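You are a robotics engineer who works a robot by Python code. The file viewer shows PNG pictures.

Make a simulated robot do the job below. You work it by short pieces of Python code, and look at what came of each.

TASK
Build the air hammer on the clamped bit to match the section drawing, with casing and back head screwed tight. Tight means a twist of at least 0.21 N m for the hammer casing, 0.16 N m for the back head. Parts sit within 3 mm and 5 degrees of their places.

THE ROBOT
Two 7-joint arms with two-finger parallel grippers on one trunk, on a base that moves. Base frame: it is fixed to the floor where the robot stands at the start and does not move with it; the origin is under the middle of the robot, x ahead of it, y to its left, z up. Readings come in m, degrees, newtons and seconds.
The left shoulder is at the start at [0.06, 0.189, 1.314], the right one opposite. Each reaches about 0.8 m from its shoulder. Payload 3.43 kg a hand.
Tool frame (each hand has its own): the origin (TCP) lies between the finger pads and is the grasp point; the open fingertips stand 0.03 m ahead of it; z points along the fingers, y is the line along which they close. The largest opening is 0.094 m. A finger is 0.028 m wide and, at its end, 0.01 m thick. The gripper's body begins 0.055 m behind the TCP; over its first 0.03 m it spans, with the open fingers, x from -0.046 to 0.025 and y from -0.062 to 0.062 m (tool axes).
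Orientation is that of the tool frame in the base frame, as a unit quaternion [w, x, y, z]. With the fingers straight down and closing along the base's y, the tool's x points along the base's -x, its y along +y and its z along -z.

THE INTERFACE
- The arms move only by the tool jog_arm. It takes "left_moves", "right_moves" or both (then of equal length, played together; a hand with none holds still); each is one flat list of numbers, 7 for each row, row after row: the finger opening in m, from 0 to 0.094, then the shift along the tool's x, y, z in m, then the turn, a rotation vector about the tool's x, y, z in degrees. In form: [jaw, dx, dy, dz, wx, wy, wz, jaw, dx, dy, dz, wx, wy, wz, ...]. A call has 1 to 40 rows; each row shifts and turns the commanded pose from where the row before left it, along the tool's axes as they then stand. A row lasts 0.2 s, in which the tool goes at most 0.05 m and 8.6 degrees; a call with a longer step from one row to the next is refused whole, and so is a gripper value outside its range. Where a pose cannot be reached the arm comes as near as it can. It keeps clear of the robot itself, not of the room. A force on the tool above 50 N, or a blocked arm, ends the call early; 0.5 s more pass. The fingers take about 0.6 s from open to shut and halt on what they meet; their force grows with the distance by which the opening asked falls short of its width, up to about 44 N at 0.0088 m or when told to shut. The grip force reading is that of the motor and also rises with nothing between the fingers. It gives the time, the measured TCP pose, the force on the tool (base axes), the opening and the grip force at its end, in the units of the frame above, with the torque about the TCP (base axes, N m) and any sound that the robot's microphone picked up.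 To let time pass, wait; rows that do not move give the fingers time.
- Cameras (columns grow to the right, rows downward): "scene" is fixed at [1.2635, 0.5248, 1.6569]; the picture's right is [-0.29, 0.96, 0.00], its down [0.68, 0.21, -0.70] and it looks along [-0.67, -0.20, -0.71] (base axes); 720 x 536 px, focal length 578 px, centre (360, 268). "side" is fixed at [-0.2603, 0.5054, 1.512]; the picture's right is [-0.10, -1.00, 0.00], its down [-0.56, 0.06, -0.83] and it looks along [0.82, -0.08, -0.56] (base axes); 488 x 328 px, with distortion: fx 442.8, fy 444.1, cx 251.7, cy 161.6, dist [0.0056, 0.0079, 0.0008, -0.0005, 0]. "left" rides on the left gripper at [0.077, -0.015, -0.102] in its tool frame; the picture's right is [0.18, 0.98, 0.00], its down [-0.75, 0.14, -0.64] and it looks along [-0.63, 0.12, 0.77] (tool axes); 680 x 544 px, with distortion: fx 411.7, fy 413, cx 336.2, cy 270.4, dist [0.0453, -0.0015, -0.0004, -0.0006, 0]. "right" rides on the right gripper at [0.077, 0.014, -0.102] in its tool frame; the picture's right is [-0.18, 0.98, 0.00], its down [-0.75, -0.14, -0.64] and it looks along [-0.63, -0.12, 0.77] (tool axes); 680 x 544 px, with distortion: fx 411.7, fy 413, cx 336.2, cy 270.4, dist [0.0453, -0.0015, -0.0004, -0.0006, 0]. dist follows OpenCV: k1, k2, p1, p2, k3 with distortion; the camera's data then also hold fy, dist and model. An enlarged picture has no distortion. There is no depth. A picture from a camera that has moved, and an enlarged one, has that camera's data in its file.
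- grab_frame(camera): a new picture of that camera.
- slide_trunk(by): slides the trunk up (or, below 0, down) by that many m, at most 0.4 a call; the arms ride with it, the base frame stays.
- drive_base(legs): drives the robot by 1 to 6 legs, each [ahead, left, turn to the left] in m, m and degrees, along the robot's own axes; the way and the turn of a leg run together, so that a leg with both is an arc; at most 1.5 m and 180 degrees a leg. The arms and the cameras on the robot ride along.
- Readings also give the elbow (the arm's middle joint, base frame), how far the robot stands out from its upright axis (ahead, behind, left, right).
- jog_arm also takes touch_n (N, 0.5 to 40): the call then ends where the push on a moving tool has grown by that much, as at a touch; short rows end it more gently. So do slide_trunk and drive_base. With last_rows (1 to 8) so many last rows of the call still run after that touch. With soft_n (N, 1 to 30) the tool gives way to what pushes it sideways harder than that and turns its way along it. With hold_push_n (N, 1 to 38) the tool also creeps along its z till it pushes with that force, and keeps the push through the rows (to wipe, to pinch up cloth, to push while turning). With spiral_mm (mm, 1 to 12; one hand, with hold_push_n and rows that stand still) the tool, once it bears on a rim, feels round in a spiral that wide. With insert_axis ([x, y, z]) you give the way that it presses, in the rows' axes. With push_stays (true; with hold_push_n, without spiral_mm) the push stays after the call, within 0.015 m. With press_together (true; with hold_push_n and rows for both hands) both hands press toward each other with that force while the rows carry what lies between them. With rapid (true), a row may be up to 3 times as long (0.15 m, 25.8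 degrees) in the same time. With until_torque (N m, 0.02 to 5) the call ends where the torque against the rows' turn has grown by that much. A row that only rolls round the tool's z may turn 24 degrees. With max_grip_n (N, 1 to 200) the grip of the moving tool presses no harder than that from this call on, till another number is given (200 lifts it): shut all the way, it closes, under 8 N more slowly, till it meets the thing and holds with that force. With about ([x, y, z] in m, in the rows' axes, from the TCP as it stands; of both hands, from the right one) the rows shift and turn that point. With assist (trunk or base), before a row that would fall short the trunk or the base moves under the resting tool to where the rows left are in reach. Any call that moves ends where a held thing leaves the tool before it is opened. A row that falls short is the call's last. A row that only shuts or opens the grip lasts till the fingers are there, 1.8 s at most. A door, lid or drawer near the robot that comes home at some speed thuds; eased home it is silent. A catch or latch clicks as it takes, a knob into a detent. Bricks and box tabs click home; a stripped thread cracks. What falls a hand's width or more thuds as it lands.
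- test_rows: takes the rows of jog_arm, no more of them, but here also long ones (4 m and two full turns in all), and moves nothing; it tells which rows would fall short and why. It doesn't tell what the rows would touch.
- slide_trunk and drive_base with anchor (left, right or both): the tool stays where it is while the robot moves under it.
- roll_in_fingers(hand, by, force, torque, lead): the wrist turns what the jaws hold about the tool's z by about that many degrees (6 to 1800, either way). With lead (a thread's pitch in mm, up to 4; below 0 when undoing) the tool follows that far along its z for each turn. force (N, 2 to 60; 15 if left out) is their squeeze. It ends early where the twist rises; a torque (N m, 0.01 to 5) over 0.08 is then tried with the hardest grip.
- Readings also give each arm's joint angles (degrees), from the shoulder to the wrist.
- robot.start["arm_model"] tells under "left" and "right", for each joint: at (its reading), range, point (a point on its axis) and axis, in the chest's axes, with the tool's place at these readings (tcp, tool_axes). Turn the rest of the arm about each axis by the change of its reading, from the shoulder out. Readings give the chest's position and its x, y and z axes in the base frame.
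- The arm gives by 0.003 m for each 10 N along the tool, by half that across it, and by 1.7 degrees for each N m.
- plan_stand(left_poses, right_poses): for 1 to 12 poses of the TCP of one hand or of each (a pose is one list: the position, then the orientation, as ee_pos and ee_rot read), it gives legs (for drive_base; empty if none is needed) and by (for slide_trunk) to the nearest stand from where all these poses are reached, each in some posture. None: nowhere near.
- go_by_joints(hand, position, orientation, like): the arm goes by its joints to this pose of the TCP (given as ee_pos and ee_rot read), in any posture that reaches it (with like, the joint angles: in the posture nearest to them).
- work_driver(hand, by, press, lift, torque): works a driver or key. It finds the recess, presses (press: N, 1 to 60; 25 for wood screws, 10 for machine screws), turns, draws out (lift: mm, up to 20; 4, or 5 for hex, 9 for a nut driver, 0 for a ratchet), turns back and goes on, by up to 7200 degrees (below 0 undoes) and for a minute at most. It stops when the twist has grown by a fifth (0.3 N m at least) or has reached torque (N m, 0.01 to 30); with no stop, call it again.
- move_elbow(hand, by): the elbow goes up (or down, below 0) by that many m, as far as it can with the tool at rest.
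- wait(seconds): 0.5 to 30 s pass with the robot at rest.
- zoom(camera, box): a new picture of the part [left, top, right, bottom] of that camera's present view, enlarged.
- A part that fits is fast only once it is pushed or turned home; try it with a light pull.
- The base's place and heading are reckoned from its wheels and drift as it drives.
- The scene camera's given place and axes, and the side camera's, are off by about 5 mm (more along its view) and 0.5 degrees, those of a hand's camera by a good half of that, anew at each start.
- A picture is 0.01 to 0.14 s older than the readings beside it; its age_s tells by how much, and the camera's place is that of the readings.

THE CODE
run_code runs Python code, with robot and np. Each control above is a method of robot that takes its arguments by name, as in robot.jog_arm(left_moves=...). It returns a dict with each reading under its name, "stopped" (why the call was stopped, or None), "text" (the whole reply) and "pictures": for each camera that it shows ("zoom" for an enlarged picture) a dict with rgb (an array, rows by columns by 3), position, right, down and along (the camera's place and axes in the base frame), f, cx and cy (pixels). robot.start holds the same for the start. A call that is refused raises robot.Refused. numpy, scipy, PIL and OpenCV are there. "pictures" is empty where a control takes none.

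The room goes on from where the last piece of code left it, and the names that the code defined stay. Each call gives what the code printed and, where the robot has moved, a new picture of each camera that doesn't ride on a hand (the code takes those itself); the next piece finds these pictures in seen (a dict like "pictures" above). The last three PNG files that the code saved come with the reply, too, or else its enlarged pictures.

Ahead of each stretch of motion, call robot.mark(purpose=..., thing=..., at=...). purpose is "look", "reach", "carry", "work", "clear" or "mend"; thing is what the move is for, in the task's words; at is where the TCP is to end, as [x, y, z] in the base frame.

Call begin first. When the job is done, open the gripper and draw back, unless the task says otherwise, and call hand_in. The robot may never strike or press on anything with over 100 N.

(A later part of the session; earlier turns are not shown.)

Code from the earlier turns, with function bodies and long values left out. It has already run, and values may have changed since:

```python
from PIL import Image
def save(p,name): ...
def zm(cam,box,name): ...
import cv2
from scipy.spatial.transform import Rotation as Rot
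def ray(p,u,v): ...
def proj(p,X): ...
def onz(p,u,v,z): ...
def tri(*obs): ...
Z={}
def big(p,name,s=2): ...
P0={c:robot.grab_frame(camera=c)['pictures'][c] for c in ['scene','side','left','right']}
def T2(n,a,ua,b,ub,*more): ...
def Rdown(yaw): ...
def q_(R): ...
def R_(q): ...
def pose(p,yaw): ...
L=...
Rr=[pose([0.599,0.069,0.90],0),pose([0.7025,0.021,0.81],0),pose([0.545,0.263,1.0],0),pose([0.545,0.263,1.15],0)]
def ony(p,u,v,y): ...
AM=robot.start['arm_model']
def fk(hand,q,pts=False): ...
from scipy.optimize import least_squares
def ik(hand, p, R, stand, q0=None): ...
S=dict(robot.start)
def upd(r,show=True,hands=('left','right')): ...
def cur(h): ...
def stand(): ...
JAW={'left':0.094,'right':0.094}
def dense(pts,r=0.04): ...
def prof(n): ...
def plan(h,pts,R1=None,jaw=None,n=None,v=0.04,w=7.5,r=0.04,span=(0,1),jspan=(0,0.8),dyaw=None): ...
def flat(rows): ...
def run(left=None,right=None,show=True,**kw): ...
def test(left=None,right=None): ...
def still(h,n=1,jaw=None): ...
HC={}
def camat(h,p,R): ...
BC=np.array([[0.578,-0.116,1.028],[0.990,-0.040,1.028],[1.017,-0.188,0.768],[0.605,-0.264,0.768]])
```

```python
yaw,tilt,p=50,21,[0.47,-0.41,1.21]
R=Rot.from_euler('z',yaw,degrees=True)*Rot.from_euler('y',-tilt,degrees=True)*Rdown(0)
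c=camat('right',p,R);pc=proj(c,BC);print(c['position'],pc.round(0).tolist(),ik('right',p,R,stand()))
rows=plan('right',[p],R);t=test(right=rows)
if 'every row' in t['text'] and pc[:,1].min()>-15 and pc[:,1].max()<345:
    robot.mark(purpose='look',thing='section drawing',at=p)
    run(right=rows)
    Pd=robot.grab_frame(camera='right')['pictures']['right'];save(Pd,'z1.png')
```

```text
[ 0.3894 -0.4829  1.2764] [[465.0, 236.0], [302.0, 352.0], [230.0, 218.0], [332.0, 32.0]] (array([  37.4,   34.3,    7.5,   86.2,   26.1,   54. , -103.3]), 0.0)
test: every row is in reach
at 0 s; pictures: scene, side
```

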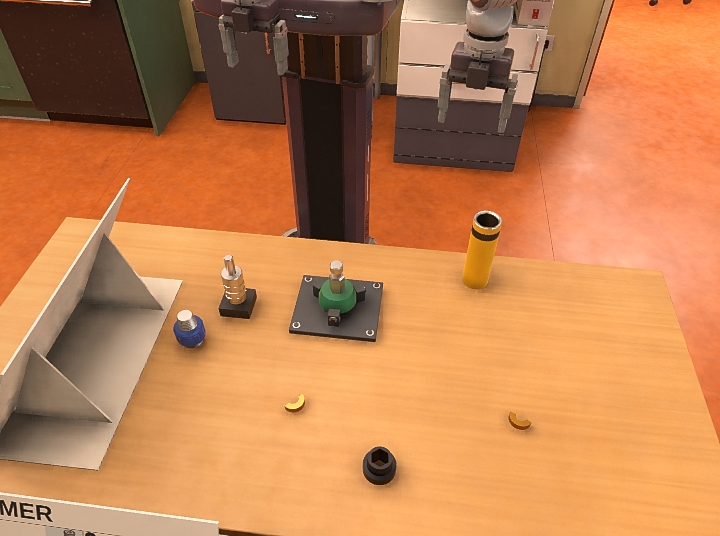

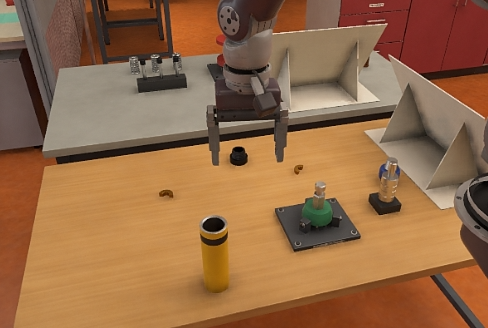

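```python
yaw,tilt,p=51,24,[0.475,-0.415,1.195]
R=Rot.from_euler('z',yaw,degrees=True)*Rot.from_euler('y',-tilt,degrees=True)*Rdown(0)
c=camat('right',p,R);pc=proj(c,BC);print(c['position'],pc.round(0).tolist(),ik('right',p,R,stand()))
rows=plan('right',[p],R);t=test(right=rows)
if 'every row' in t['text']:
    robot.mark(purpose='look',thing='section drawing',at=p)
    run(right=rows)
    Pd=robot.grab_frame(camera='right')['pictures']['right'];save(Pd,'z1.png')
```

```text
[ 0.3936 -0.4919  1.2557] [[467.0, 232.0], [298.0, 342.0], [224.0, 206.0], [332.0, 15.0]] (array([  38.8,   39. ,    4.4,   86.5,   30.1,   54. , -108.5]), 0.0)
test: every row is in reach
t 4.0 stopped: None {"right joints allow a turn about the tool's z of": [280.0, -60.0]}
  right [0.4735, -0.4142, 1.1957] yaw 50.86 z [ 0.2565  0.317  -0.9131] F [-0.2, -0.7, 0.7] T [-0.01, -0.01, -0.02] w 0.0936 gf 0.2 q [39.0, 32.8, 17.0, 79.1, 30.0, 55.1, -108.1]
  base [0.0024, 0.005, 0.0] chest [0.0018, 0.0006, 1.3162]
   right joints allow a turn about the tool's z of: [280.0, -60.0]
at 4 s; pictures: scene, side, z1.png
```

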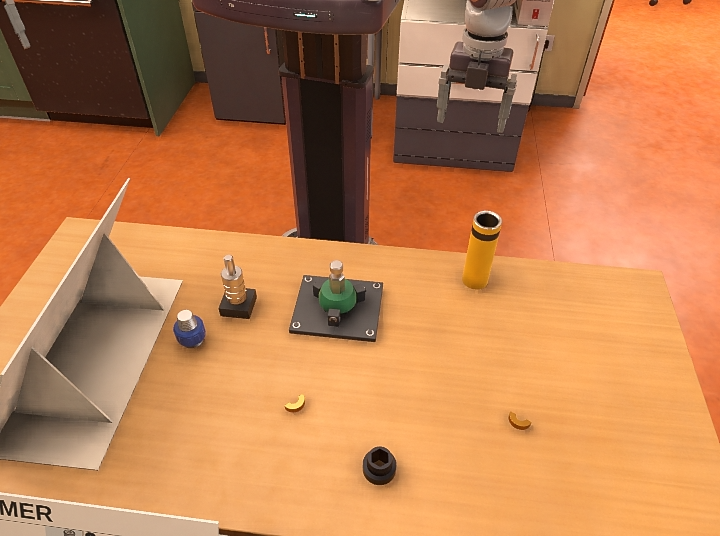

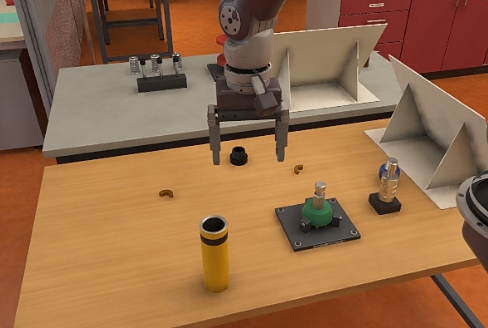

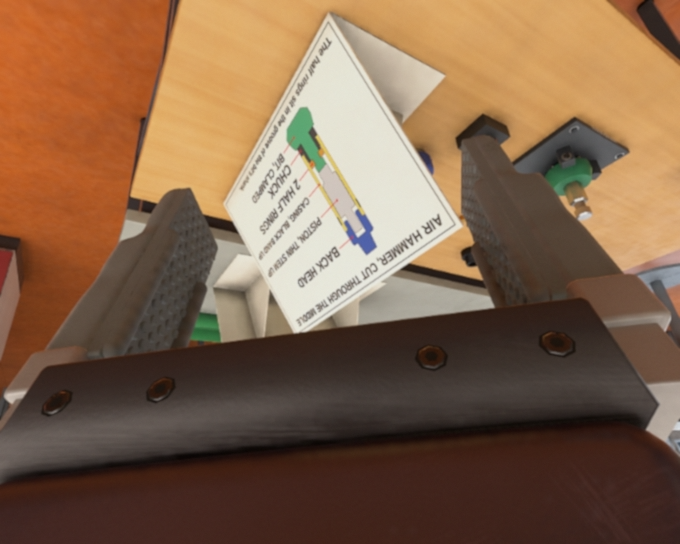

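```python
za=robot.zoom(camera='right',box=[215,5,470,340])['pictures']['zoom']
zb=robot.zoom(camera='right',box=[275,100,390,260])['pictures']['zoom']
zc=robot.zoom(camera='right',box=[265,100,378,190])['pictures']['zoom']
zd=robot.zoom(camera='right',box=[290,172,403,262])['pictures']['zoom']
nb=np.cross(BC[1]-BC[0],BC[3]-BC[0]);nb/=np.linalg.norm(nb)
def onpl(p,u,v):
    o,d=ray(p,u,v);return o+d*((BC[0]-o)@nb)/(d@nb)
B2=np.array([onpl(Pd,*uv) for uv in [(462,226),(297,337),(224,203),(329,14)]]);print(B2)
def rect(zs,a0,a1,b0,b1,W,H):
    a,b=np.meshgrid(np.linspace(a0,a1,W),np.linspace(b0,b1,H));a=a[...,None];b=b[...,None]
    X=(1-a)*(1-b)*B2[0]+a*(1-b)*B2[1]+a*b*B2[2]+(1-a)*b*B2[3]
    out=np.zeros((H,W,3),np.uint8)
    for z in zs:
        uv=proj(z,X.reshape(-1,3)).reshape(H,W,2).astype(np.float32)
        im=cv2.remap(z['rgb'],uv[...,0],uv[...,1],cv2.INTER_CUBIC)
        m=(uv[...,0]>2)&(uv[...,1]>2)&(uv[...,0]<z['rgb'].shape[1]-3)&(uv[...,1]<z['rgb'].shape[0]-3);out[m]=im[m]
    return out
Image.fromarray(rect([za,zb],0,1,0,1,1260,900)).save('z1.png')
Image.fromarray(rect([za,zb,zc,zd],0.15,0.55,0.1,0.92,756,1107)).save('z2.png')
Z['r_bit0']=zm('right',[520,115,640,225],'z3.png')
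```

```text
[[ 0.5809 -0.1187  1.0225]
 [ 0.9904 -0.0437  1.0217]
 [ 1.0155 -0.1905  0.7642]
 [ 0.6076 -0.2654  0.7649]]
at 4 s; pictures: z1.png, z2.png, z3.png
```

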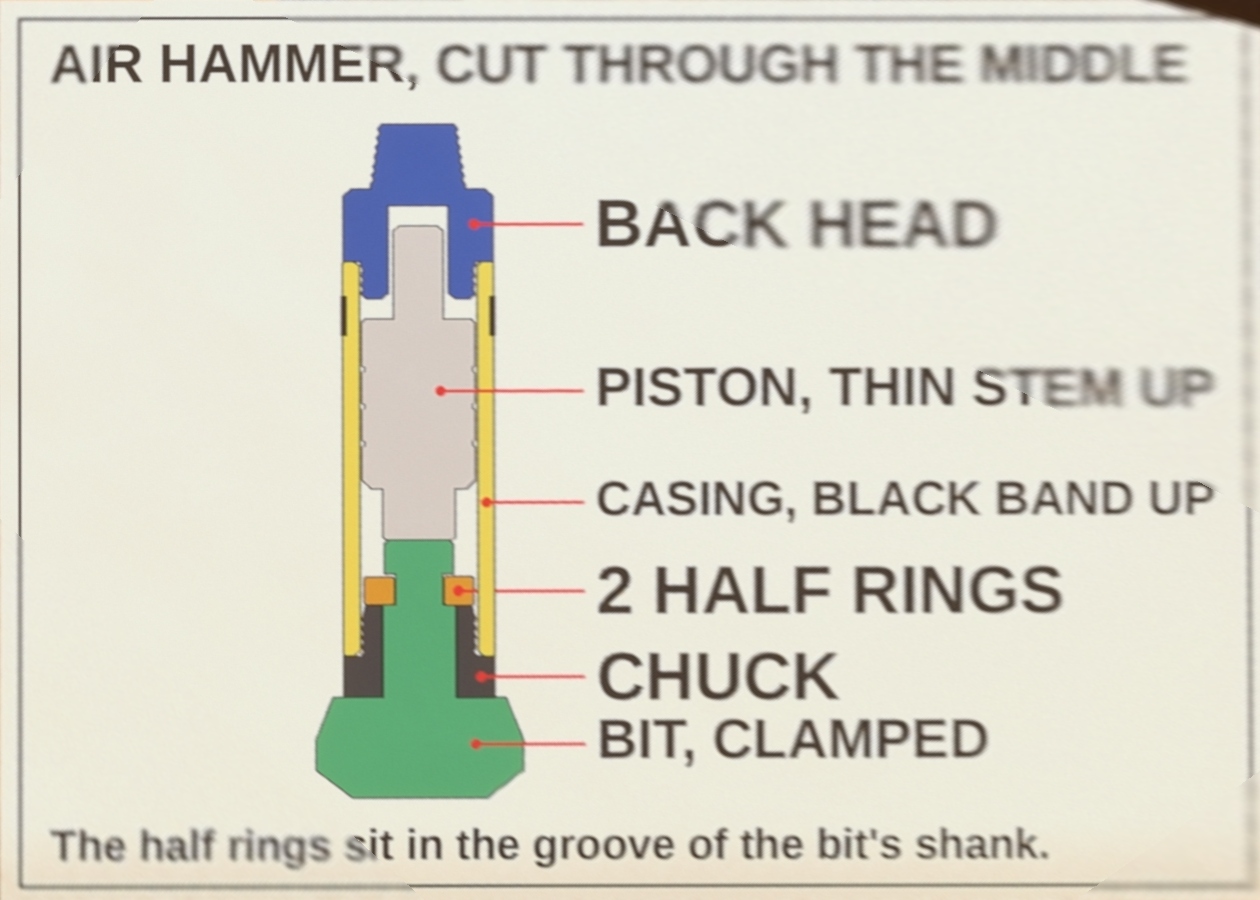

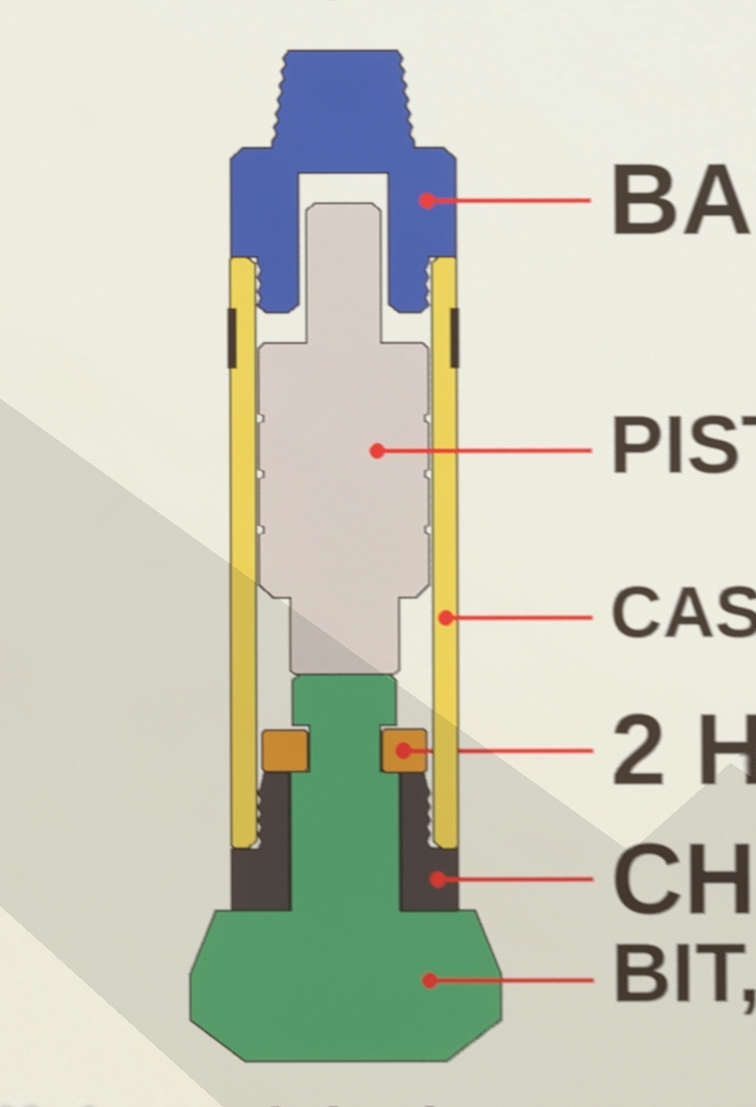

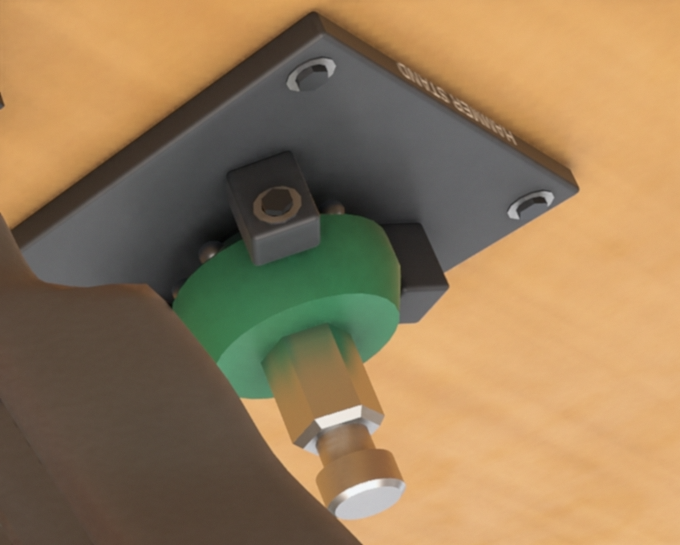

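```python
STAND=0
def zm(cam,box,name=None):
    p=dict(robot.zoom(camera=cam,box=[int(round(b)) for b in box])['pictures']['zoom'])
    p['cam']=cam;p['stand']=STAND
    if cam in('left','right'): p['tool']=cur(cam)
    if name: save(p,name)
    return p
def gf(cam,name=None):
    p=dict(robot.grab_frame(camera=cam)['pictures'][cam]);p['cam']=cam;p['stand']=STAND
    if cam in('left','right'): p['tool']=cur(cam)
    if name: save(p,name)
    return p
for k in list(Z):
    Z[k]=dict(Z[k]);Z[k]['stand']=0;Z[k]['cam']={'sc':'scene','sd':'side','r':'right'}[k.split('_')[0]]
Z['r_bit0']['tool']=cur('right')
Z['l_cas0']=zm('left',[350,102,468,197],'z1.png')
Z['l_pl0']=zm('left',[55,105,245,250],'z2.png')
Z['l_r20']=zm('left',[355,260,469,351],'z3.png')
hv=np.array([onz(Z['sc_chk'],*uv,0.8038) for uv in [(367,110),(443.5,152),(446,235),(369,276),(293,234),(292,151)]])
c=hv.mean(0);d=hv-c;print(c,np.linalg.norm(d,axis=1),np.degrees(np.arctan2(d[:,1],d[:,0]))%60)
for pk,uvs in [('sc_bit',[(332,240),(378,244),(405,219),(316,211)]),('sd_bit',[(432/2,266/2),(474/2,289/2),(523/2,279/2)])]:
    v=np.array([onz(Z[pk],*uv,0.825) for uv in uvs]);print(v)
    for i in range(2):
        e=v[i+1]-v[i];print(np.linalg.norm(e),np.degrees(np.arctan2(e[1],e[0]))%60)
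```

```text
[0.8484 0.4318 0.8038] [0.0155 0.0154 0.0155 0.0154 0.0154 0.0154] [16.3759 16.2902 16.3273 15.8406 16.7796 16.5365]
[[0.5596 0.2555 0.825 ]
 [0.557  0.2704 0.825 ]
 [0.5439 0.2754 0.825 ]
 [0.549  0.2464 0.825 ]]
0.015122544670465258 40.19398645621027
0.013956918148158757 38.93653024179039
[[0.5415 0.2787 0.825 ]
 [0.5306 0.2691 0.825 ]
 [0.5334 0.2545 0.825 ]]
0.014540914895218339 41.108899824310555
0.014899529937705477 41.11593986731438
at 4 s; pictures: z1.png, z2.png, z3.png
```

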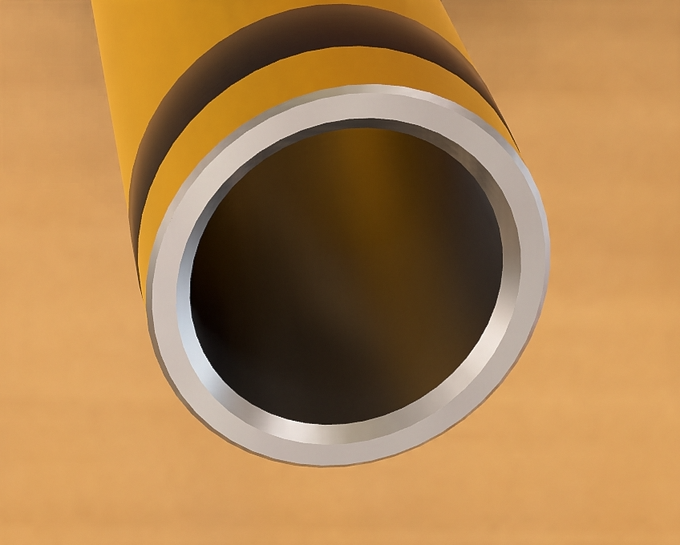

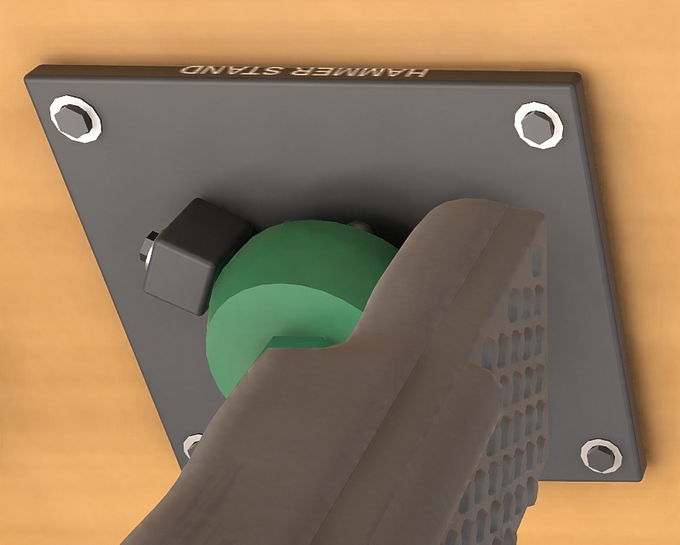

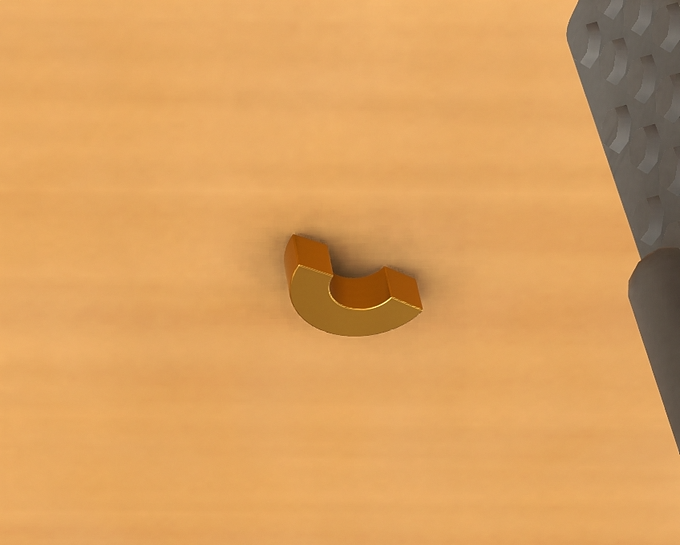

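```python
Z['sc_f0']=zm('scene',[412,58,532,148],'z1.png')
Z['sd_f0']=zm('side',[198,105,296,171]);big(Z['sd_f0'],'z2.png')
Z['l_fa0']=zm('left',[120,150,250,280]);Z['l_fb0']=zm('left',[420,200,550,330])
Image.fromarray(np.hstack([Z['l_fa0']['rgb'],Z['l_fb0']['rgb']])).save('z3.png')
L0=cur('left');print(S['left_ee_pos'],S['left_ee_rot'],S['left_grip_width'])
def fitc(P):
    P=np.array(P)[:,:2];A=np.c_[2*P,np.ones(len(P))];s=np.linalg.lstsq(A,(P**2).sum(1),rcond=None)[0]
    r=np.sqrt(s[2]+s[0]**2+s[1]**2);return s[:2],r,np.abs(np.linalg.norm(P-s[:2],axis=1)-r).max()
o=[onz(Z['sc_r1'],*uv,0.776) for uv in [(266,284),(300,305),(340,312),(390,301),(425,271),(445,220),(431,178)]]
i=[onz(Z['sc_r1'],*uv,0.776) for uv in [(309,253),(343,266),(378,252),(392,223),(387,204)]]
print(fitc(o),fitc(i),np.linalg.norm(o[0]-o[-1]),np.linalg.norm(i[0]-i[-1]),(o[0]+o[-1])/2,(i[0]+i[-1])/2)
e=o[-1]-o[0];print(np.degrees(np.arctan2(e[1],e[0])))
o=[onz(Z['sc_r2'],*uv,0.776) for uv in [(274,192),(271,233),(295,285),(340,317),(390,326),(435,315),(464,288)]]
print(fitc(o),np.linalg.norm(o[0]-o[-1]),(o[0]+o[-1])/2);e=o[-1]-o[0];print(np.degrees(np.arctan2(e[1],e[0])))
```

```text
[0.3446, 0.4516, 1.1326] [-0.001, 0.0, 1.0, -0.002] 0.0942
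(array([0.7744, 0.2549]), np.float64(0.01931066823086283), np.float64(0.00020734799238545515)) (array([0.7743, 0.2549]), np.float64(0.00910129176950726), np.float64(2.3135279428610975e-05)) 0.03858495260203294 0.018111538662126163 [0.7752 0.256  0.776 ] [0.7748 0.2556 0.776 ]
144.90603764943137
(array([0.6932, 0.6397]), np.float64(0.019044802171767974), np.float64(0.00028109559651546406)) 0.03829018939440198 [0.6939 0.6395 0.776 ]
74.37593682086971
at 4 s; pictures: z1.png, z2.png, z3.png
```

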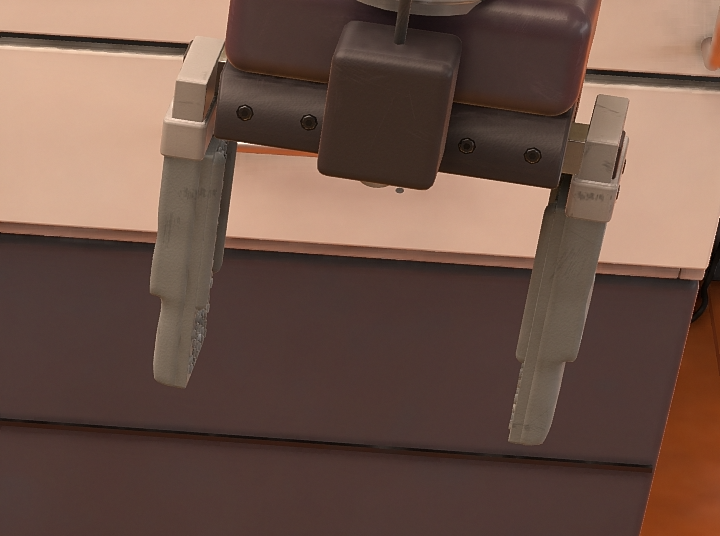

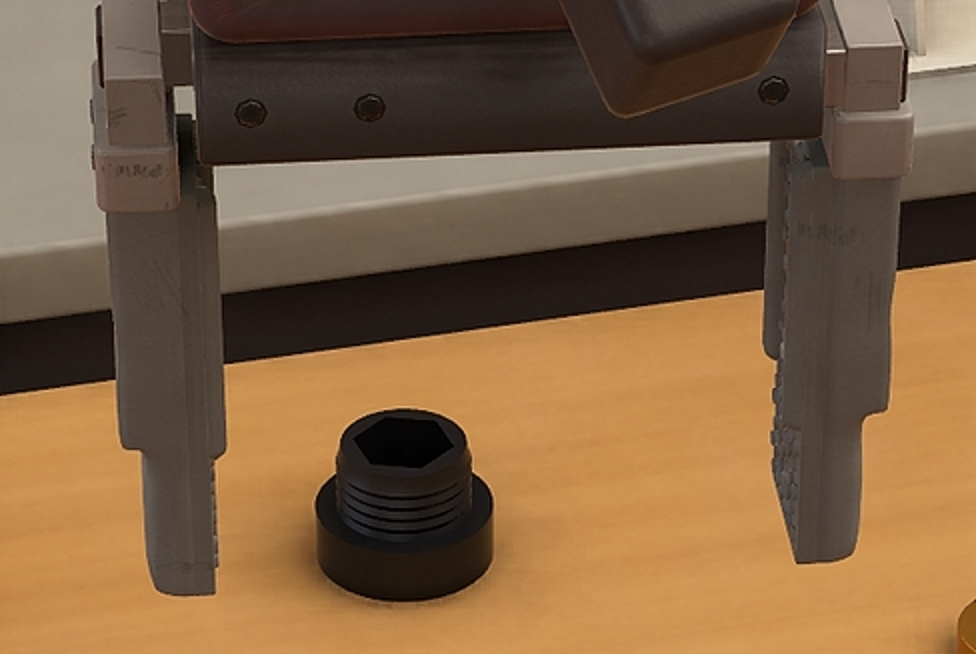

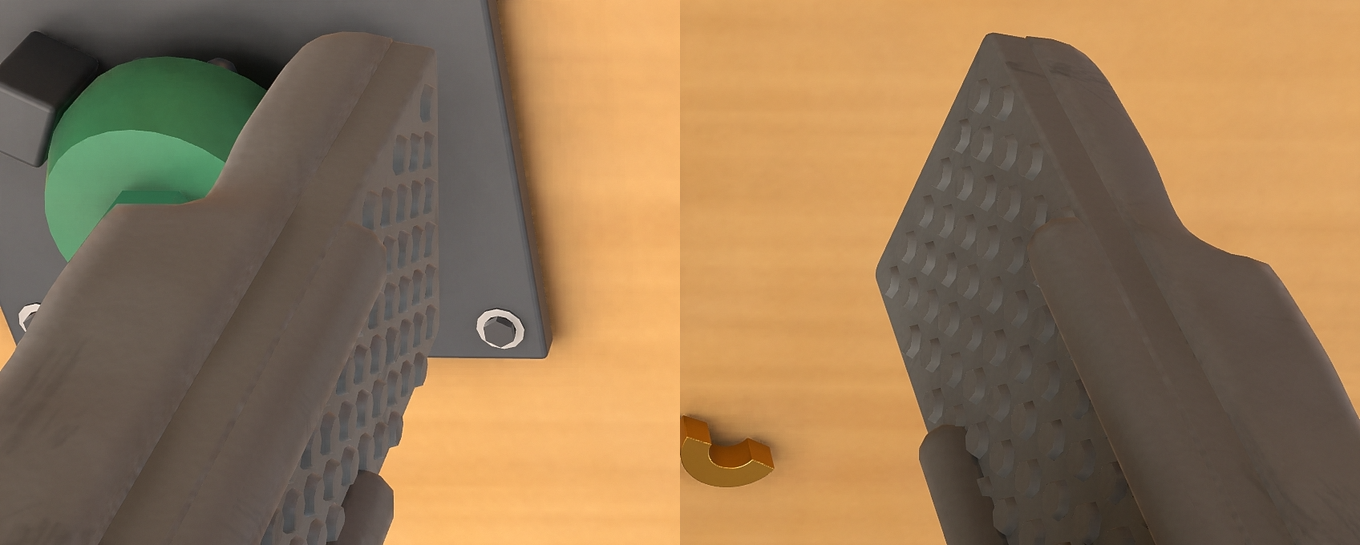

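```python
OB=[]
def ob(pk,name,u,v,s=1,sig=1.5): OB.append((pk,name,u/s,v/s,sig))
for n,uv in dict(bit=(357,67),wNL=(596,194.5),wNR=(189,155.5),wFL=(556,475),wFR=(118,429.5)).items(): ob('sc_bit',n,*uv)
for n,uv in dict(bit=(499,66),wNL=(307,574),wNR=(786,479),wFL=(163,290),wFR=(605.5,210)).items(): ob('sd_bit',n,*uv,s=2,sig=1)
for n,uv in dict(bit=(367,499),wNL=(531,205.5),wNR=(311.5,75.5)).items(): ob('r_bit0',n,*uv)
for n,uv in dict(wNL=(539,125.5),wNR=(76,119),wFL=(601,455.5)).items(): ob('l_pl0',n,*uv)
ob('sc_pis','pis',369,40);ob('sd_pis','pis',542,103,2);ob('sc_pis','head',137,349);ob('sd_pis','head',531,78,2)
ob('sc_cas','cas',407,88);ob('sd_cas','cas',476,109,2,1);ob('l_cas0','cas',350,280,sig=4)
ob('sc_chk','chk',368,192);ob('sd_chk','chk',237,218,2);ob('sd_f0','chk',403.5,442,2)
ob('sc_r2','r2a',274,192,sig=3);ob('sc_r2','r2b',464,288,sig=3);ob('sd_r2','r2a',565,343,2);ob('sd_r2','r2b',397,325,2);ob('l_r20','r2a',299,265);ob('l_r20','r2b',423,310)
ob('sc_r1','r1a',431,178,sig=3);ob('sc_r1','r1b',266,284,sig=3);ob('sd_chk','r1a',834,438,2);ob('sd_chk','r1b',887,370,2)
# finger corner observations: (picture, tool pose, stand, width, sx, sy, u, v, sig)
FO=[('l_fa0',L0,0,0.0942,1,-1,437,47,6),('l_fa0',L0,0,0.0942,-1,-1,440,335,12),('l_fb0',L0,0,0.0942,1,1,308,32,6),('l_fb0',L0,0,0.0942,-1,1,194,275,6),
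    ('sc_f0',L0,0,0.0942,-1,-1,186,388,2.5),('sc_f0',L0,0,0.0942,-1,1,508,442,2.5),('sd_f0',L0,0,0.0942,1,1,108,297.5,2),('sd_f0',L0,0,0.0942,1,-1,398,281.5,2)]
CAMS=['scene','side','left','right'];CAL={c:np.zeros(6) for c in CAMS};ST={0:np.zeros(4)};PT={};FP=np.array([0.0135,0.0,0.03])
def s2w(X,s):
    c=np.array([0.55,0.26,0]);return Rot.from_euler('z',s[3]).apply(np.array(X)-c)+c+s[:3]
def w2s(X,s):
    c=np.array([0.55,0.26,0]);return Rot.from_euler('z',-s[3]).apply(np.array(X)-c-s[:3])+c
def fix(p,cal=None,st=None):
    cal=CAL if cal is None else cal;st=ST if st is None else st
    x=cal[p['cam']];M=np.array([p['right'],p['down'],p['along']]).T
    q={k:v for k,v in p.items()};pos=p['position']+M@x[:3];M=M@Rot.from_rotvec(x[3:]).as_matrix()
    if p['cam'] in('left','right'):
        s=st[p['stand']];pos=s2w(pos,s);M=Rot.from_euler('z',s[3]).as_matrix()@M
    q['position']=pos;q['right'],q['down'],q['along']=M.T;return q
def BA(verbose=True):
    global FP
    names=sorted({o[1] for o in OB});sts=sorted({Z[o[0]]['stand'] for o in OB if Z[o[0]]['cam'] in('left','right')}|{f[2] for f in FO}|{0})[1:]
    for n in names:
        if n not in PT: PT[n]=tri(*[(Z[o[0]],o[2],o[3]) for o in OB if o[1]==n])[0]
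    x0=np.r_[np.concatenate([CAL[c] for c in CAMS]),FP,np.concatenate([PT[n] for n in names]),np.concatenate([ST.get(s,np.zeros(4)) for s in sts]) if sts else []]
    def un(x):
        cal={c:x[6*i:6*i+6] for i,c in enumerate(CAMS)};fp=x[24:27];pt={n:x[27+3*i:30+3*i] for i,n in enumerate(names)}
        k=27+3*len(names);st={0:np.zeros(4),**{s:x[k+4*i:k+4*i+4] for i,s in enumerate(sts)}};return cal,fp,pt,st
    def f(x):
        cal,fp,pt,st=un(x);r=[];C={}
        for pk in {o[0] for o in OB}|{o[0] for o in FO}: C[pk]=fix(Z[pk],cal,st)
        for pk,n,u,v,sig in OB: r+=list((proj(C[pk],pt[n])[0]-[u,v])/sig)
        for pk,(p,R),s,w,sx,sy,u,v,sig in FO:
            X=s2w(p+R.apply([sx*fp[0],sy*(w/2+fp[1]),fp[2]]),st[s]);r+=list((proj(C[pk],X)[0]-[u,v])/sig)
        for c in CAMS:
            k=1 if c in('scene','side') else 0.55;r+=list(cal[c][:3]/(0.004*k))+list(cal[c][3:]/np.radians(0.4*k))
        r+=list((fp-[0.0135,0,0.03])/[0.002,0.002,0.001])
        for s in sts: r+=list(st[s]/[0.01,0.01,0.001,0.02])
        return np.array(r)
    s=least_squares(f,x0,x_scale=0.001,loss='soft_l1',f_scale=2);cal,FP,pt,st=un(s.x);CAL.update(cal);PT.update(pt);ST.update(st)
    if verbose:
        for c in CAMS: print(c,(CAL[c][:3]*1000).round(1),np.degrees(CAL[c][3:]).round(2))
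        print('FP',FP,'ST',ST)
        for n in names: print(n,PT[n],'->',w2s(PT[n],ST.get(STAND,np.zeros(4))))
        e=np.linalg.norm(s.fun[:2*(len(OB)+len(FO))].reshape(-1,2),axis=1);print('rms',e.mean().round(2),[((OB+FO)[i][0],(OB+FO)[i][1] if i<len(OB) else 'f',e[i].round(1)) for i in np.argsort(-e)[:6]])
BA()
L=[pose([0.8485,0.433,0.80],0),pose([0.8485,0.433,0.88],0),pose([0.785,0.265,0.797],55),pose([0.705,0.636,0.797],-15),pose([0.385,0.515,0.915],0),pose([0.545,0.263,0.86],0),pose([0.545,0.263,0.95],0),pose([0.545,0.263,1.07],0)]
Rr=[pose([0.599,0.069,0.92],0),pose([0.7025,0.021,0.81],0),pose([0.545,0.263,1.04],0),pose([0.545,0.263,1.17],0)]
for st in [(0.28,0.12,0,1.18),(0.27,0.15,0,1.18),(0.26,0.15,0,1.16),(0.29,0.15,0,1.2)]:
    print(st)
    for h,PP in [('left',L),('right',Rr)]:
        for p in PP: print(h,p[:3],*ik(h,p[:3],R_(p[3:]),st))
```

```text
scene [-0.7  2.7  3.5] [-0.11  0.11 -0.31]
side [-0.8  3.3 -1.9] [-0.01  0.02 -0.25]
left [-1.9 -3.3 -0.3] [0.09 0.07 0.02]
right [ 0.6  1.1 -1.4] [-0.14  0.16 -0.03]
FP [0.0138 0.0006 0.0297] ST {0: array([0., 0., 0., 0.])}
bit [0.5466 0.2631 0.8865] -> [0.5466 0.2631 0.8865]
cas [0.3841 0.5158 0.9279] -> [0.3841 0.5158 0.9279]
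chk [0.8489 0.4345 0.7994] -> [0.8489 0.4345 0.7994]
head [0.7044 0.0216 0.8342] -> [0.7044 0.0216 0.8342]
pis [0.6007 0.0693 0.8991] -> [0.6007 0.0693 0.8991]
r1a [0.7606 0.2699 0.7708] -> [0.7606 0.2699 0.7708]
r1b [0.7925 0.2481 0.7713] -> [0.7925 0.2481 0.7713]
r2a [0.6878 0.6235 0.7708] -> [0.6878 0.6235 0.7708]
r2b [0.6978 0.6607 0.7707] -> [0.6978 0.6607 0.7707]
wFL [0.5957 0.3445 0.7717] -> [0.5957 0.3445 0.7717]
wFR [0.6203 0.2027 0.7719] -> [0.6203 0.2027 0.7719]
wNL [0.4733 0.3235 0.7722] -> [0.4733 0.3235 0.7722]
wNR [0.498  0.1817 0.7722] -> [0.498  0.1817 0.7722]
rms 0.27 [('r_bit0', 'bit', np.float64(1.2)), ('sd_bit', 'bit', np.float64(1.0)), ('sc_bit', 'bit', np.float64(0.9)), ('sd_r2', 'r2a', np.float64(0.5)), ('sd_bit', 'wNR', np.float64(0.5)), ('r_bit0', 'wNL', np.float64(0.5))]
(0.28, 0.12, 0, 1.18)
left [0.8485, 0.433, 0.8] [ 13.8  81.7   3.7  52.7   0.1  42.1 -13.9] 0.0
left [0.8485, 0.433, 0.88] [ 13.9  68.1   5.5  61.4   0.1  45.  -13.9] 0.0
left [0.785, 0.265, 0.797] [-5.4 65.7 15.9 74.4  0.2 24.  60.2] 0.0
left [0.705, 0.636, 0.797] [ 41.9  74.    9.5  63.2   0.   33.5 -57. ] 0.0
left [0.385, 0.515, 0.915] [ 77.5  18.1  37.7 128.8   0.5  -4.5 -78. ] 0.0
left [0.545, 0.263, 0.86] [-12.1  27.9  44.3 120.4  -0.4 -12.6  12.5] 0.0
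left [0.545, 0.263, 0.95] [-12.1  15.   28.5 136.4  27.4   0.2 -15.3] 0.0
left [0.545, 0.263, 1.07] [-12.   -6.9  16.6 139.3   0.2  31.   11.9] 0.0
right [0.599, 0.069, 0.92] [-28.2  25.1  30.2 115.4  -0.3   9.4  28.5] 0.0
right [0.7025, 0.021, 0.81] [-14.1  53.2  25.   90.8  -0.3  11.   14.4] 0.0
right [0.545, 0.263, 1.04] [-58.3  24.2  14.2 101.3   0.   40.5  58.3] 0.0
right [0.545, 0.263, 1.17] [-58.3  22.4 -12.3 111.    0.   54.   58.3] 16.5
(0.27, 0.15, 0, 1.18)
left [0.8485, 0.433, 0.8] [ 10.4  82.7   3.   51.3   0.1  43.1 -10.5] 0.0
left [0.8485, 0.433, 0.88] [ 10.4  69.    4.9  60.3   0.1  45.8 -10.5] 0.0
left [0.785, 0.265, 0.797] [-9.  68.1 14.  71.2  0.2 26.8 63.8] 0.0
left [0.705, 0.636, 0.797] [ 38.5  71.6  11.3  66.4   0.1  30.8 -53.5] 0.0
left [0.385, 0.515, 0.915] [ 72.5  15.1  41.6 132.    0.2  -8.5 -72.7] 0.0
left [0.545, 0.263, 0.86] [-19.   11.2  66.9 101.8  31.3   0.2 -12.3] 0.0
left [0.545, 0.263, 0.95] [-18.9  24.2  15.6 140.1  30.5   0.2 -11.6] 0.0
left [0.545, 0.263, 1.07] [-18.9  -4.2  16.7 135.7   0.2  31.8  18.7] 0.0
right [0.599, 0.069, 0.92] [-22.1  24.6  30.5 116.1  -0.3   8.8  22.4] 0.0
right [0.7025, 0.021, 0.81] [-9.3 53.7 24.6 90.2 -0.3 11.7  9.7] 0.0
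right [0.545, 0.263, 1.04] [-54.5  20.9  15.4 105.5   0.   38.2  54.5] 0.0
right [0.545, 0.263, 1.17] [-54.5  19.8 -12.3 114.5   0.   54.   54.5] 13.5
(0.26, 0.15, 0, 1.16)
left [0.8485, 0.433, 0.8] [ 10.2  81.9   1.8  50.1   0.1  46.3 -10.3] 0.0
left [0.8485, 0.433, 0.88] [ 10.2  68.9   3.4  58.2   0.1  49.6 -10.3] 0.0
left [0.785, 0.265, 0.797] [-8.8 66.4 12.9 71.1  0.2 29.7 63.7] 0.0
left [0.705, 0.636, 0.797] [ 37.7  69.7  10.5  66.6   0.1  33.2 -52.8] 0.0
left [0.385, 0.515, 0.915] [ 69.6   3.2  48.6 128.2 -13.6   0.1 -56. ] 0.0
left [0.545, 0.263, 0.86] [-18.2  15.2  54.9 109.8  30.8   0.2 -12.6] 0.0
left [0.545, 0.263, 0.95] [-18.1  11.3  28.6 130.7   0.6   9.5  17.6] 0.0
left [0.545, 0.263, 1.07] [-18.1  -4.9  14.5 133.2   0.2  37.2  18. ] 0.0
right [0.599, 0.069, 0.92] [-21.4  22.7  28.1 116.2  -0.2  13.1  21.6] 0.0
right [0.7025, 0.021, 0.81] [-9.1 51.5 23.3 90.6 -0.3 14.8  9.4] 0.0
right [0.545, 0.263, 1.04] [-53.3  20.1  13.7 104.1  -0.   42.2  53.3] 0.0
right [0.545, 0.263, 1.17] [-53.3  18.  -12.3 113.7  -0.   54.   53.3] 22.6
(0.29, 0.15, 0, 1.2)
left [0.8485, 0.433, 0.8] [ 10.8  81.2   5.9  55.6   0.1  37.4 -10.9] 0.0
left [0.8485, 0.433, 0.88] [ 10.8  67.2   7.9  65.    0.1  40.  -10.9] 0.0
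left [0.785, 0.265, 0.797] [-9.4 68.3 16.4 73.4  0.2 22.  64.2] 0.0
left [0.705, 0.636, 0.797] [ 40.   72.3  13.1  67.9   0.1  26.8 -55. ] 0.0
left [0.385, 0.515, 0.915] [ 78.5  18.4  45.1 129.3   0.2 -12.7 -78.7] 0.0
left [0.545, 0.263, 0.86] [-20.7  31.8  46.  117.2  -0.3 -15.   21.1] 0.0
left [0.545, 0.263, 0.95] [-20.7   9.8  43.1 127.   31.9   0.2 -11.2] 0.0
left [0.545, 0.263, 1.07] [-20.7  -4.5  19.2 139.7   0.2  25.7  20.5] 0.0
right [0.599, 0.069, 0.92] [-23.6  26.3  33.3 117.5  -1.    3.   24.6] 0.0
right [0.7025, 0.021, 0.81] [-9.9 55.1 26.9 91.2 -0.6  6.9 10.4] 0.0
right [0.545, 0.263, 1.04] [-57.1  21.1  17.5 107.8   0.   33.6  57.1] 0.0
right [0.545, 0.263, 1.17] [-57.1  21.2 -12.3 116.2   0.   54.   57.1] 3.6
at 4 s; pictures: none, as the robot has not moved
```

```python
robot.mark(purpose='reach',thing='chuck',at=[0.849,0.4345,0.795])
upd(robot.drive_base(legs=[[0.28,0.125,0]]))
STAND=1
if S['stopped'] is None:
    upd(robot.slide_trunk(by=-0.12))
Pl=gf('left','z1.png');Pr=gf('right','z2.png')
```

```text
t 6.7 stopped: None {}
  left [0.6216, 0.5744, 1.1349] yaw 0.11 z [-0.002 -0.004 -1.   ] F [0.2, -0.2, 0.7] T [0.0, 0.0, 0.0] w 0.0942 gf 0.1 q [43.1, 25.5, 20.4, 100.5, 0.1, 33.7, -43.1]
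  right [0.7543, -0.2918, 1.196] yaw 50.97 z [ 0.2561  0.3171 -0.9131] F [-0.1, -0.5, -0.2] T [0.0, 0.0, -0.01] w 0.0936 gf 0.0 q [39.1, 32.8, 17.0, 79.1, 30.0, 55.1, -108.2]
  base [0.2788, 0.1221, 0.3] chest [0.2819, 0.1227, 1.3159]
t 8.7 stopped: None {}
  left [0.6231, 0.5738, 1.0148] yaw 0.11 z [-0.002 -0.004 -1.   ] F [1.2, -0.2, -0.8] T [-0.05, -0.02, 0.0] w 0.0942 gf 0.0 q [43.0, 25.6, 20.3, 100.5, 0.0, 33.7, -43.1]
  right [0.7531, -0.2909, 1.0762] yaw 50.97 z [ 0.2561  0.3171 -0.9131] F [0.0, -0.2, 0.1] T [0.0, -0.03, 0.0] w 0.0936 gf 0.0 q [39.0, 32.6, 17.4, 78.8, 29.9, 55.1, -108.0]
  base [0.2787, 0.1221, 0.3] chest [0.2807, 0.1215, 1.1972]
at 9 s; pictures: scene, side, z1.png, z2.png
```

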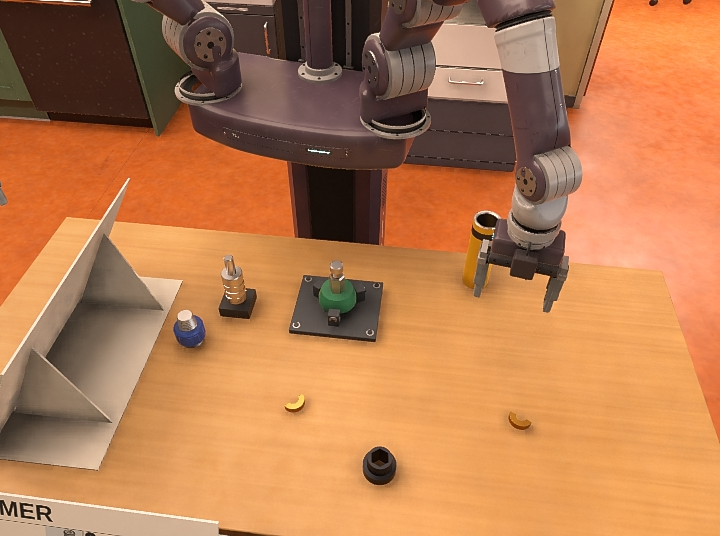

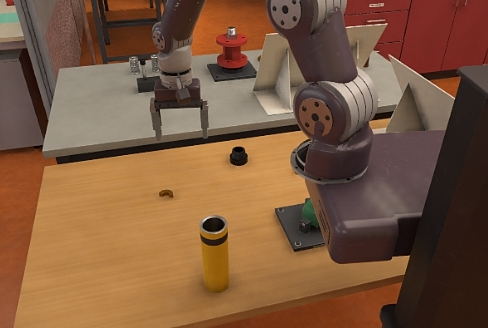

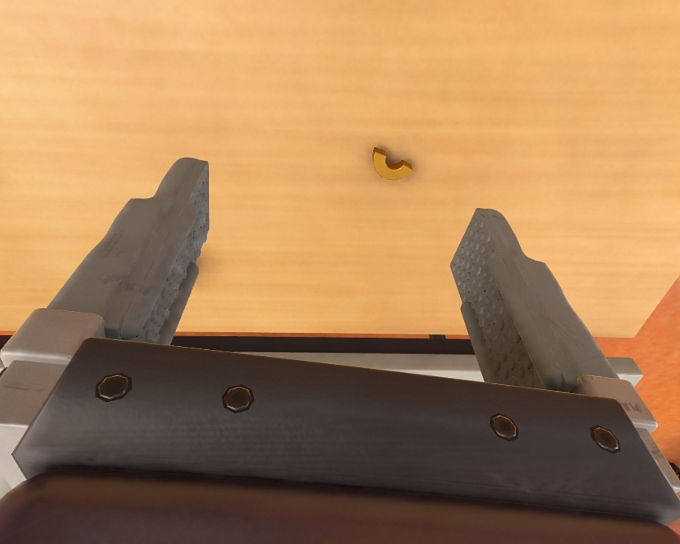

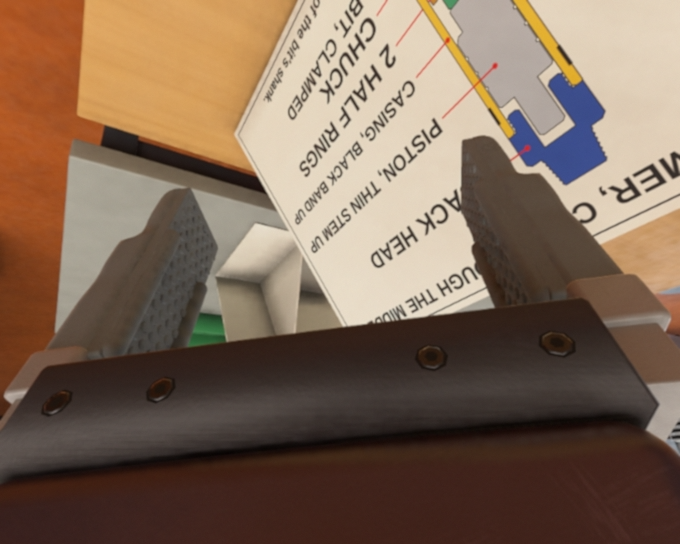

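```python
L1=cur('left')
Z['sc_f1']=zm('scene',[462,230,582,320],'z1.png')
Z['sd_f1']=zm('side',[140,92,222,147]);big(Z['sd_f1'],'z2.png')
Z['l_r21']=zm('left',[335,117,449,208],'z3.png')
for pk,sx in [('sc_f1',-1),('sd_f1',1)]:
    print(pk,[proj(fix(Z[pk]),L1[0]+L1[1].apply([sx*FP[0],sy*(0.0471+FP[1]),FP[2]])) for sy in(-1,1)])
ST[1]=np.zeros(4);print(proj(fix(Z['l_r21']),[PT['r2a'],PT['r2b']]))
```

```text
sc_f1 [array([[ 92.5429, 385.8117]]), array([[465.2652, 468.9973]])]
sd_f1 [array([[388.3302, 279.9434]]), array([[136.9862, 292.8585]])]
[[255.6303 251.9083]
 [476.9108 355.2156]]
at 9 s; pictures: z1.png, z2.png, z3.png
```

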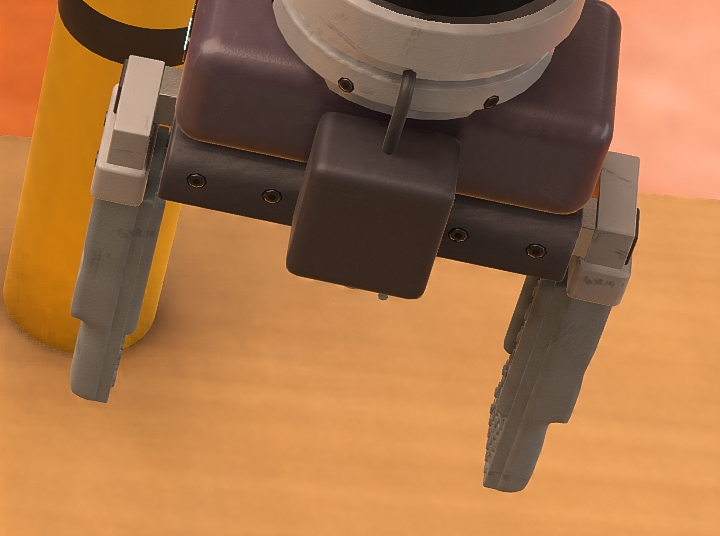

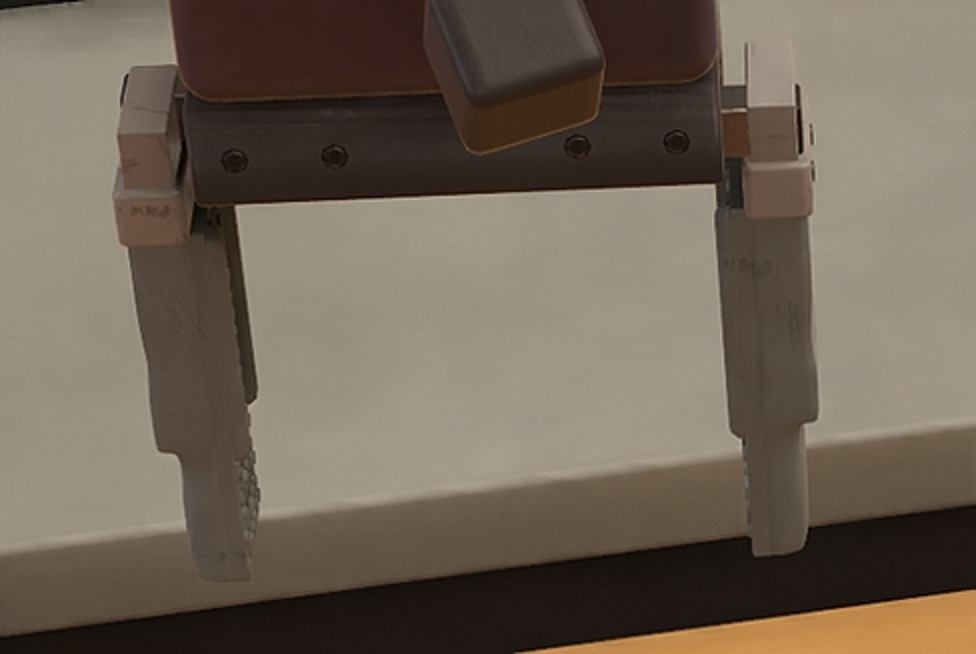

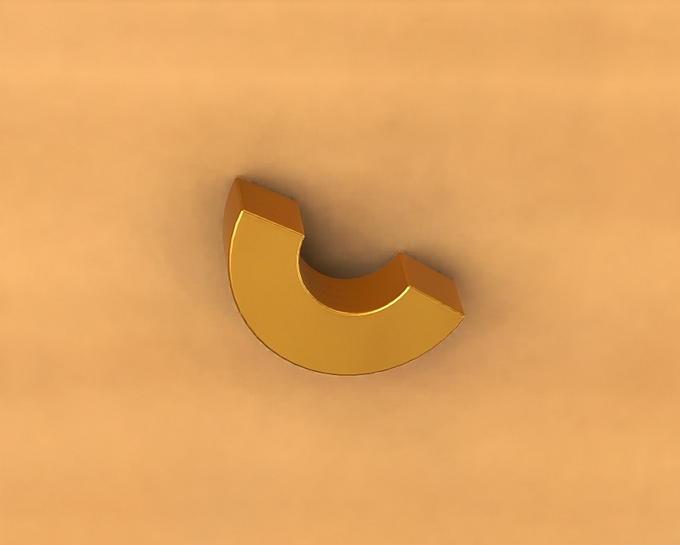

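```python
ob('l_r21','r2a',242,210,sig=3);ob('l_r21','r2b',465,316,sig=3)
FO+=[('sc_f1',L1,1,0.0942,-1,-1,107,404,2.5),('sc_f1',L1,1,0.0942,-1,1,484,488,2.5),('sd_f1',L1,1,0.0942,1,1,125,290.5,2),('sd_f1',L1,1,0.0942,1,-1,376,278.5,2)]
BA()
def W(n): return w2s(PT[n],ST[STAND])
ck=W('chk')
pl=[ck[0],ck[1],0.865];ps=W('pis');pr=[ps[0]+0.003,ps[1]-0.01,1.06]
a=plan('left',[[ck[0]-0.02,ck[1]+0.012,0.91],pl],Rdown(-10),jaw=0.074,n=15)
b=plan('right',[[0.69,-0.15,1.135],[0.635,-0.03,1.125],pr],Rdown(105),n=15)
print(np.abs(np.array(a)[:,1:]).max(0),np.abs(np.array(b)[:,1:]).max(0))
t=test(a,b)
if 'every row' in t['text']:
    robot.mark(purpose='reach',thing='chuck',at=[ck[0],ck[1],0.794])
    run(a,b)
    Pl=gf('left','z1.png');Pr=gf('right','z2.png')
```

```text
scene [-1.4  3.4  3.9] [-0.06  0.13 -0.28]
side [-1.   4.1 -1.5] [ 0.08  0.04 -0.21]
left [-1.8 -3.3 -0.2] [0.01 0.03 0.02]
right [ 0.7  1.4 -1.3] [-0.16  0.16 -0.  ]
FP [0.0138 0.0006 0.0296] ST {0: array([0., 0., 0., 0.]), 1: array([ 0.0013,  0.0055, -0.0004, -0.0127])}
bit [0.5468 0.2631 0.8872] -> [0.5456 0.2576 0.8877]
cas [0.3845 0.5157 0.9284] -> [0.3801 0.5081 0.9288]
chk [0.8493 0.4342 0.8006] -> [0.8458 0.4325 0.801 ]
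head [0.7044 0.0218 0.8351] -> [0.7062 0.0183 0.8355]
pis [0.6007 0.0694 0.8998] -> [0.602  0.0646 0.9002]
r1a [0.7608 0.2699 0.7719] -> [0.7595 0.2671 0.7724]
r1b [0.7927 0.2481 0.7725] -> [0.7917 0.2457 0.7729]
r2a [0.688  0.6232 0.7717] -> [0.6822 0.6194 0.7721]
r2b [0.6983 0.6603 0.7716] -> [0.692  0.6567 0.772 ]
wFL [0.596  0.3444 0.7726] -> [0.5938 0.3395 0.773 ]
wFR [0.6205 0.2028 0.7729] -> [0.62   0.1982 0.7733]
wNL [0.4737 0.3235 0.773 ] -> [0.4717 0.3171 0.7735]
wNR [0.4982 0.1818 0.773 ] -> [0.498  0.1757 0.7735]
rms 0.38 [('sc_f1', 'f', np.float64(1.2)), ('r_bit0', 'bit', np.float64(1.1)), ('sd_f1', 'f', np.float64(1.1)), ('sd_bit', 'bit', np.float64(1.0)), ('l_r21', 'r2a', np.float64(0.9)), ('sc_bit', 'bit', np.float64(0.9))]
[0.0193 0.0113 0.0186 0.0181 0.0071 0.7663] [0.0254 0.0242 0.0193 0.856  1.686  4.0301]
test: every row is in reach
t 13.0 stopped: None {"left joints allow a turn about the tool's z of": [150.0, -190.0], "right joints allow a turn about the tool's z of": [250.0, -90.0]}
  left [0.844, 0.4337, 0.8641] yaw -10.21 z [-0.0022 -0.0018 -1.    ] F [-0.9, 0.4, -0.2] T [0.0, 0.02, -0.01] w 0.075 gf 0.1 q [13.5, 68.7, 11.4, 57.9, 0.1, 42.1, -23.8]
  right [0.605, 0.0549, 1.0617] yaw 104.86 z [ 0.004  0.002 -1.   ] F [0.4, 0.7, 0.2] T [-0.02, 0.03, 0.02] w 0.0936 gf 0.1 q [-24.4, 0.9, 29.4, 116.7, 0.1, 32.7, -80.6]
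  base [0.2787, 0.1221, 0.3] chest [0.2815, 0.1244, 1.1957]
   left joints allow a turn about the tool's z of: [150.0, -190.0] | right joints allow a turn about the tool's z of: [250.0, -90.0]
at 13 s; pictures: scene, side, z1.png, z2.png
```

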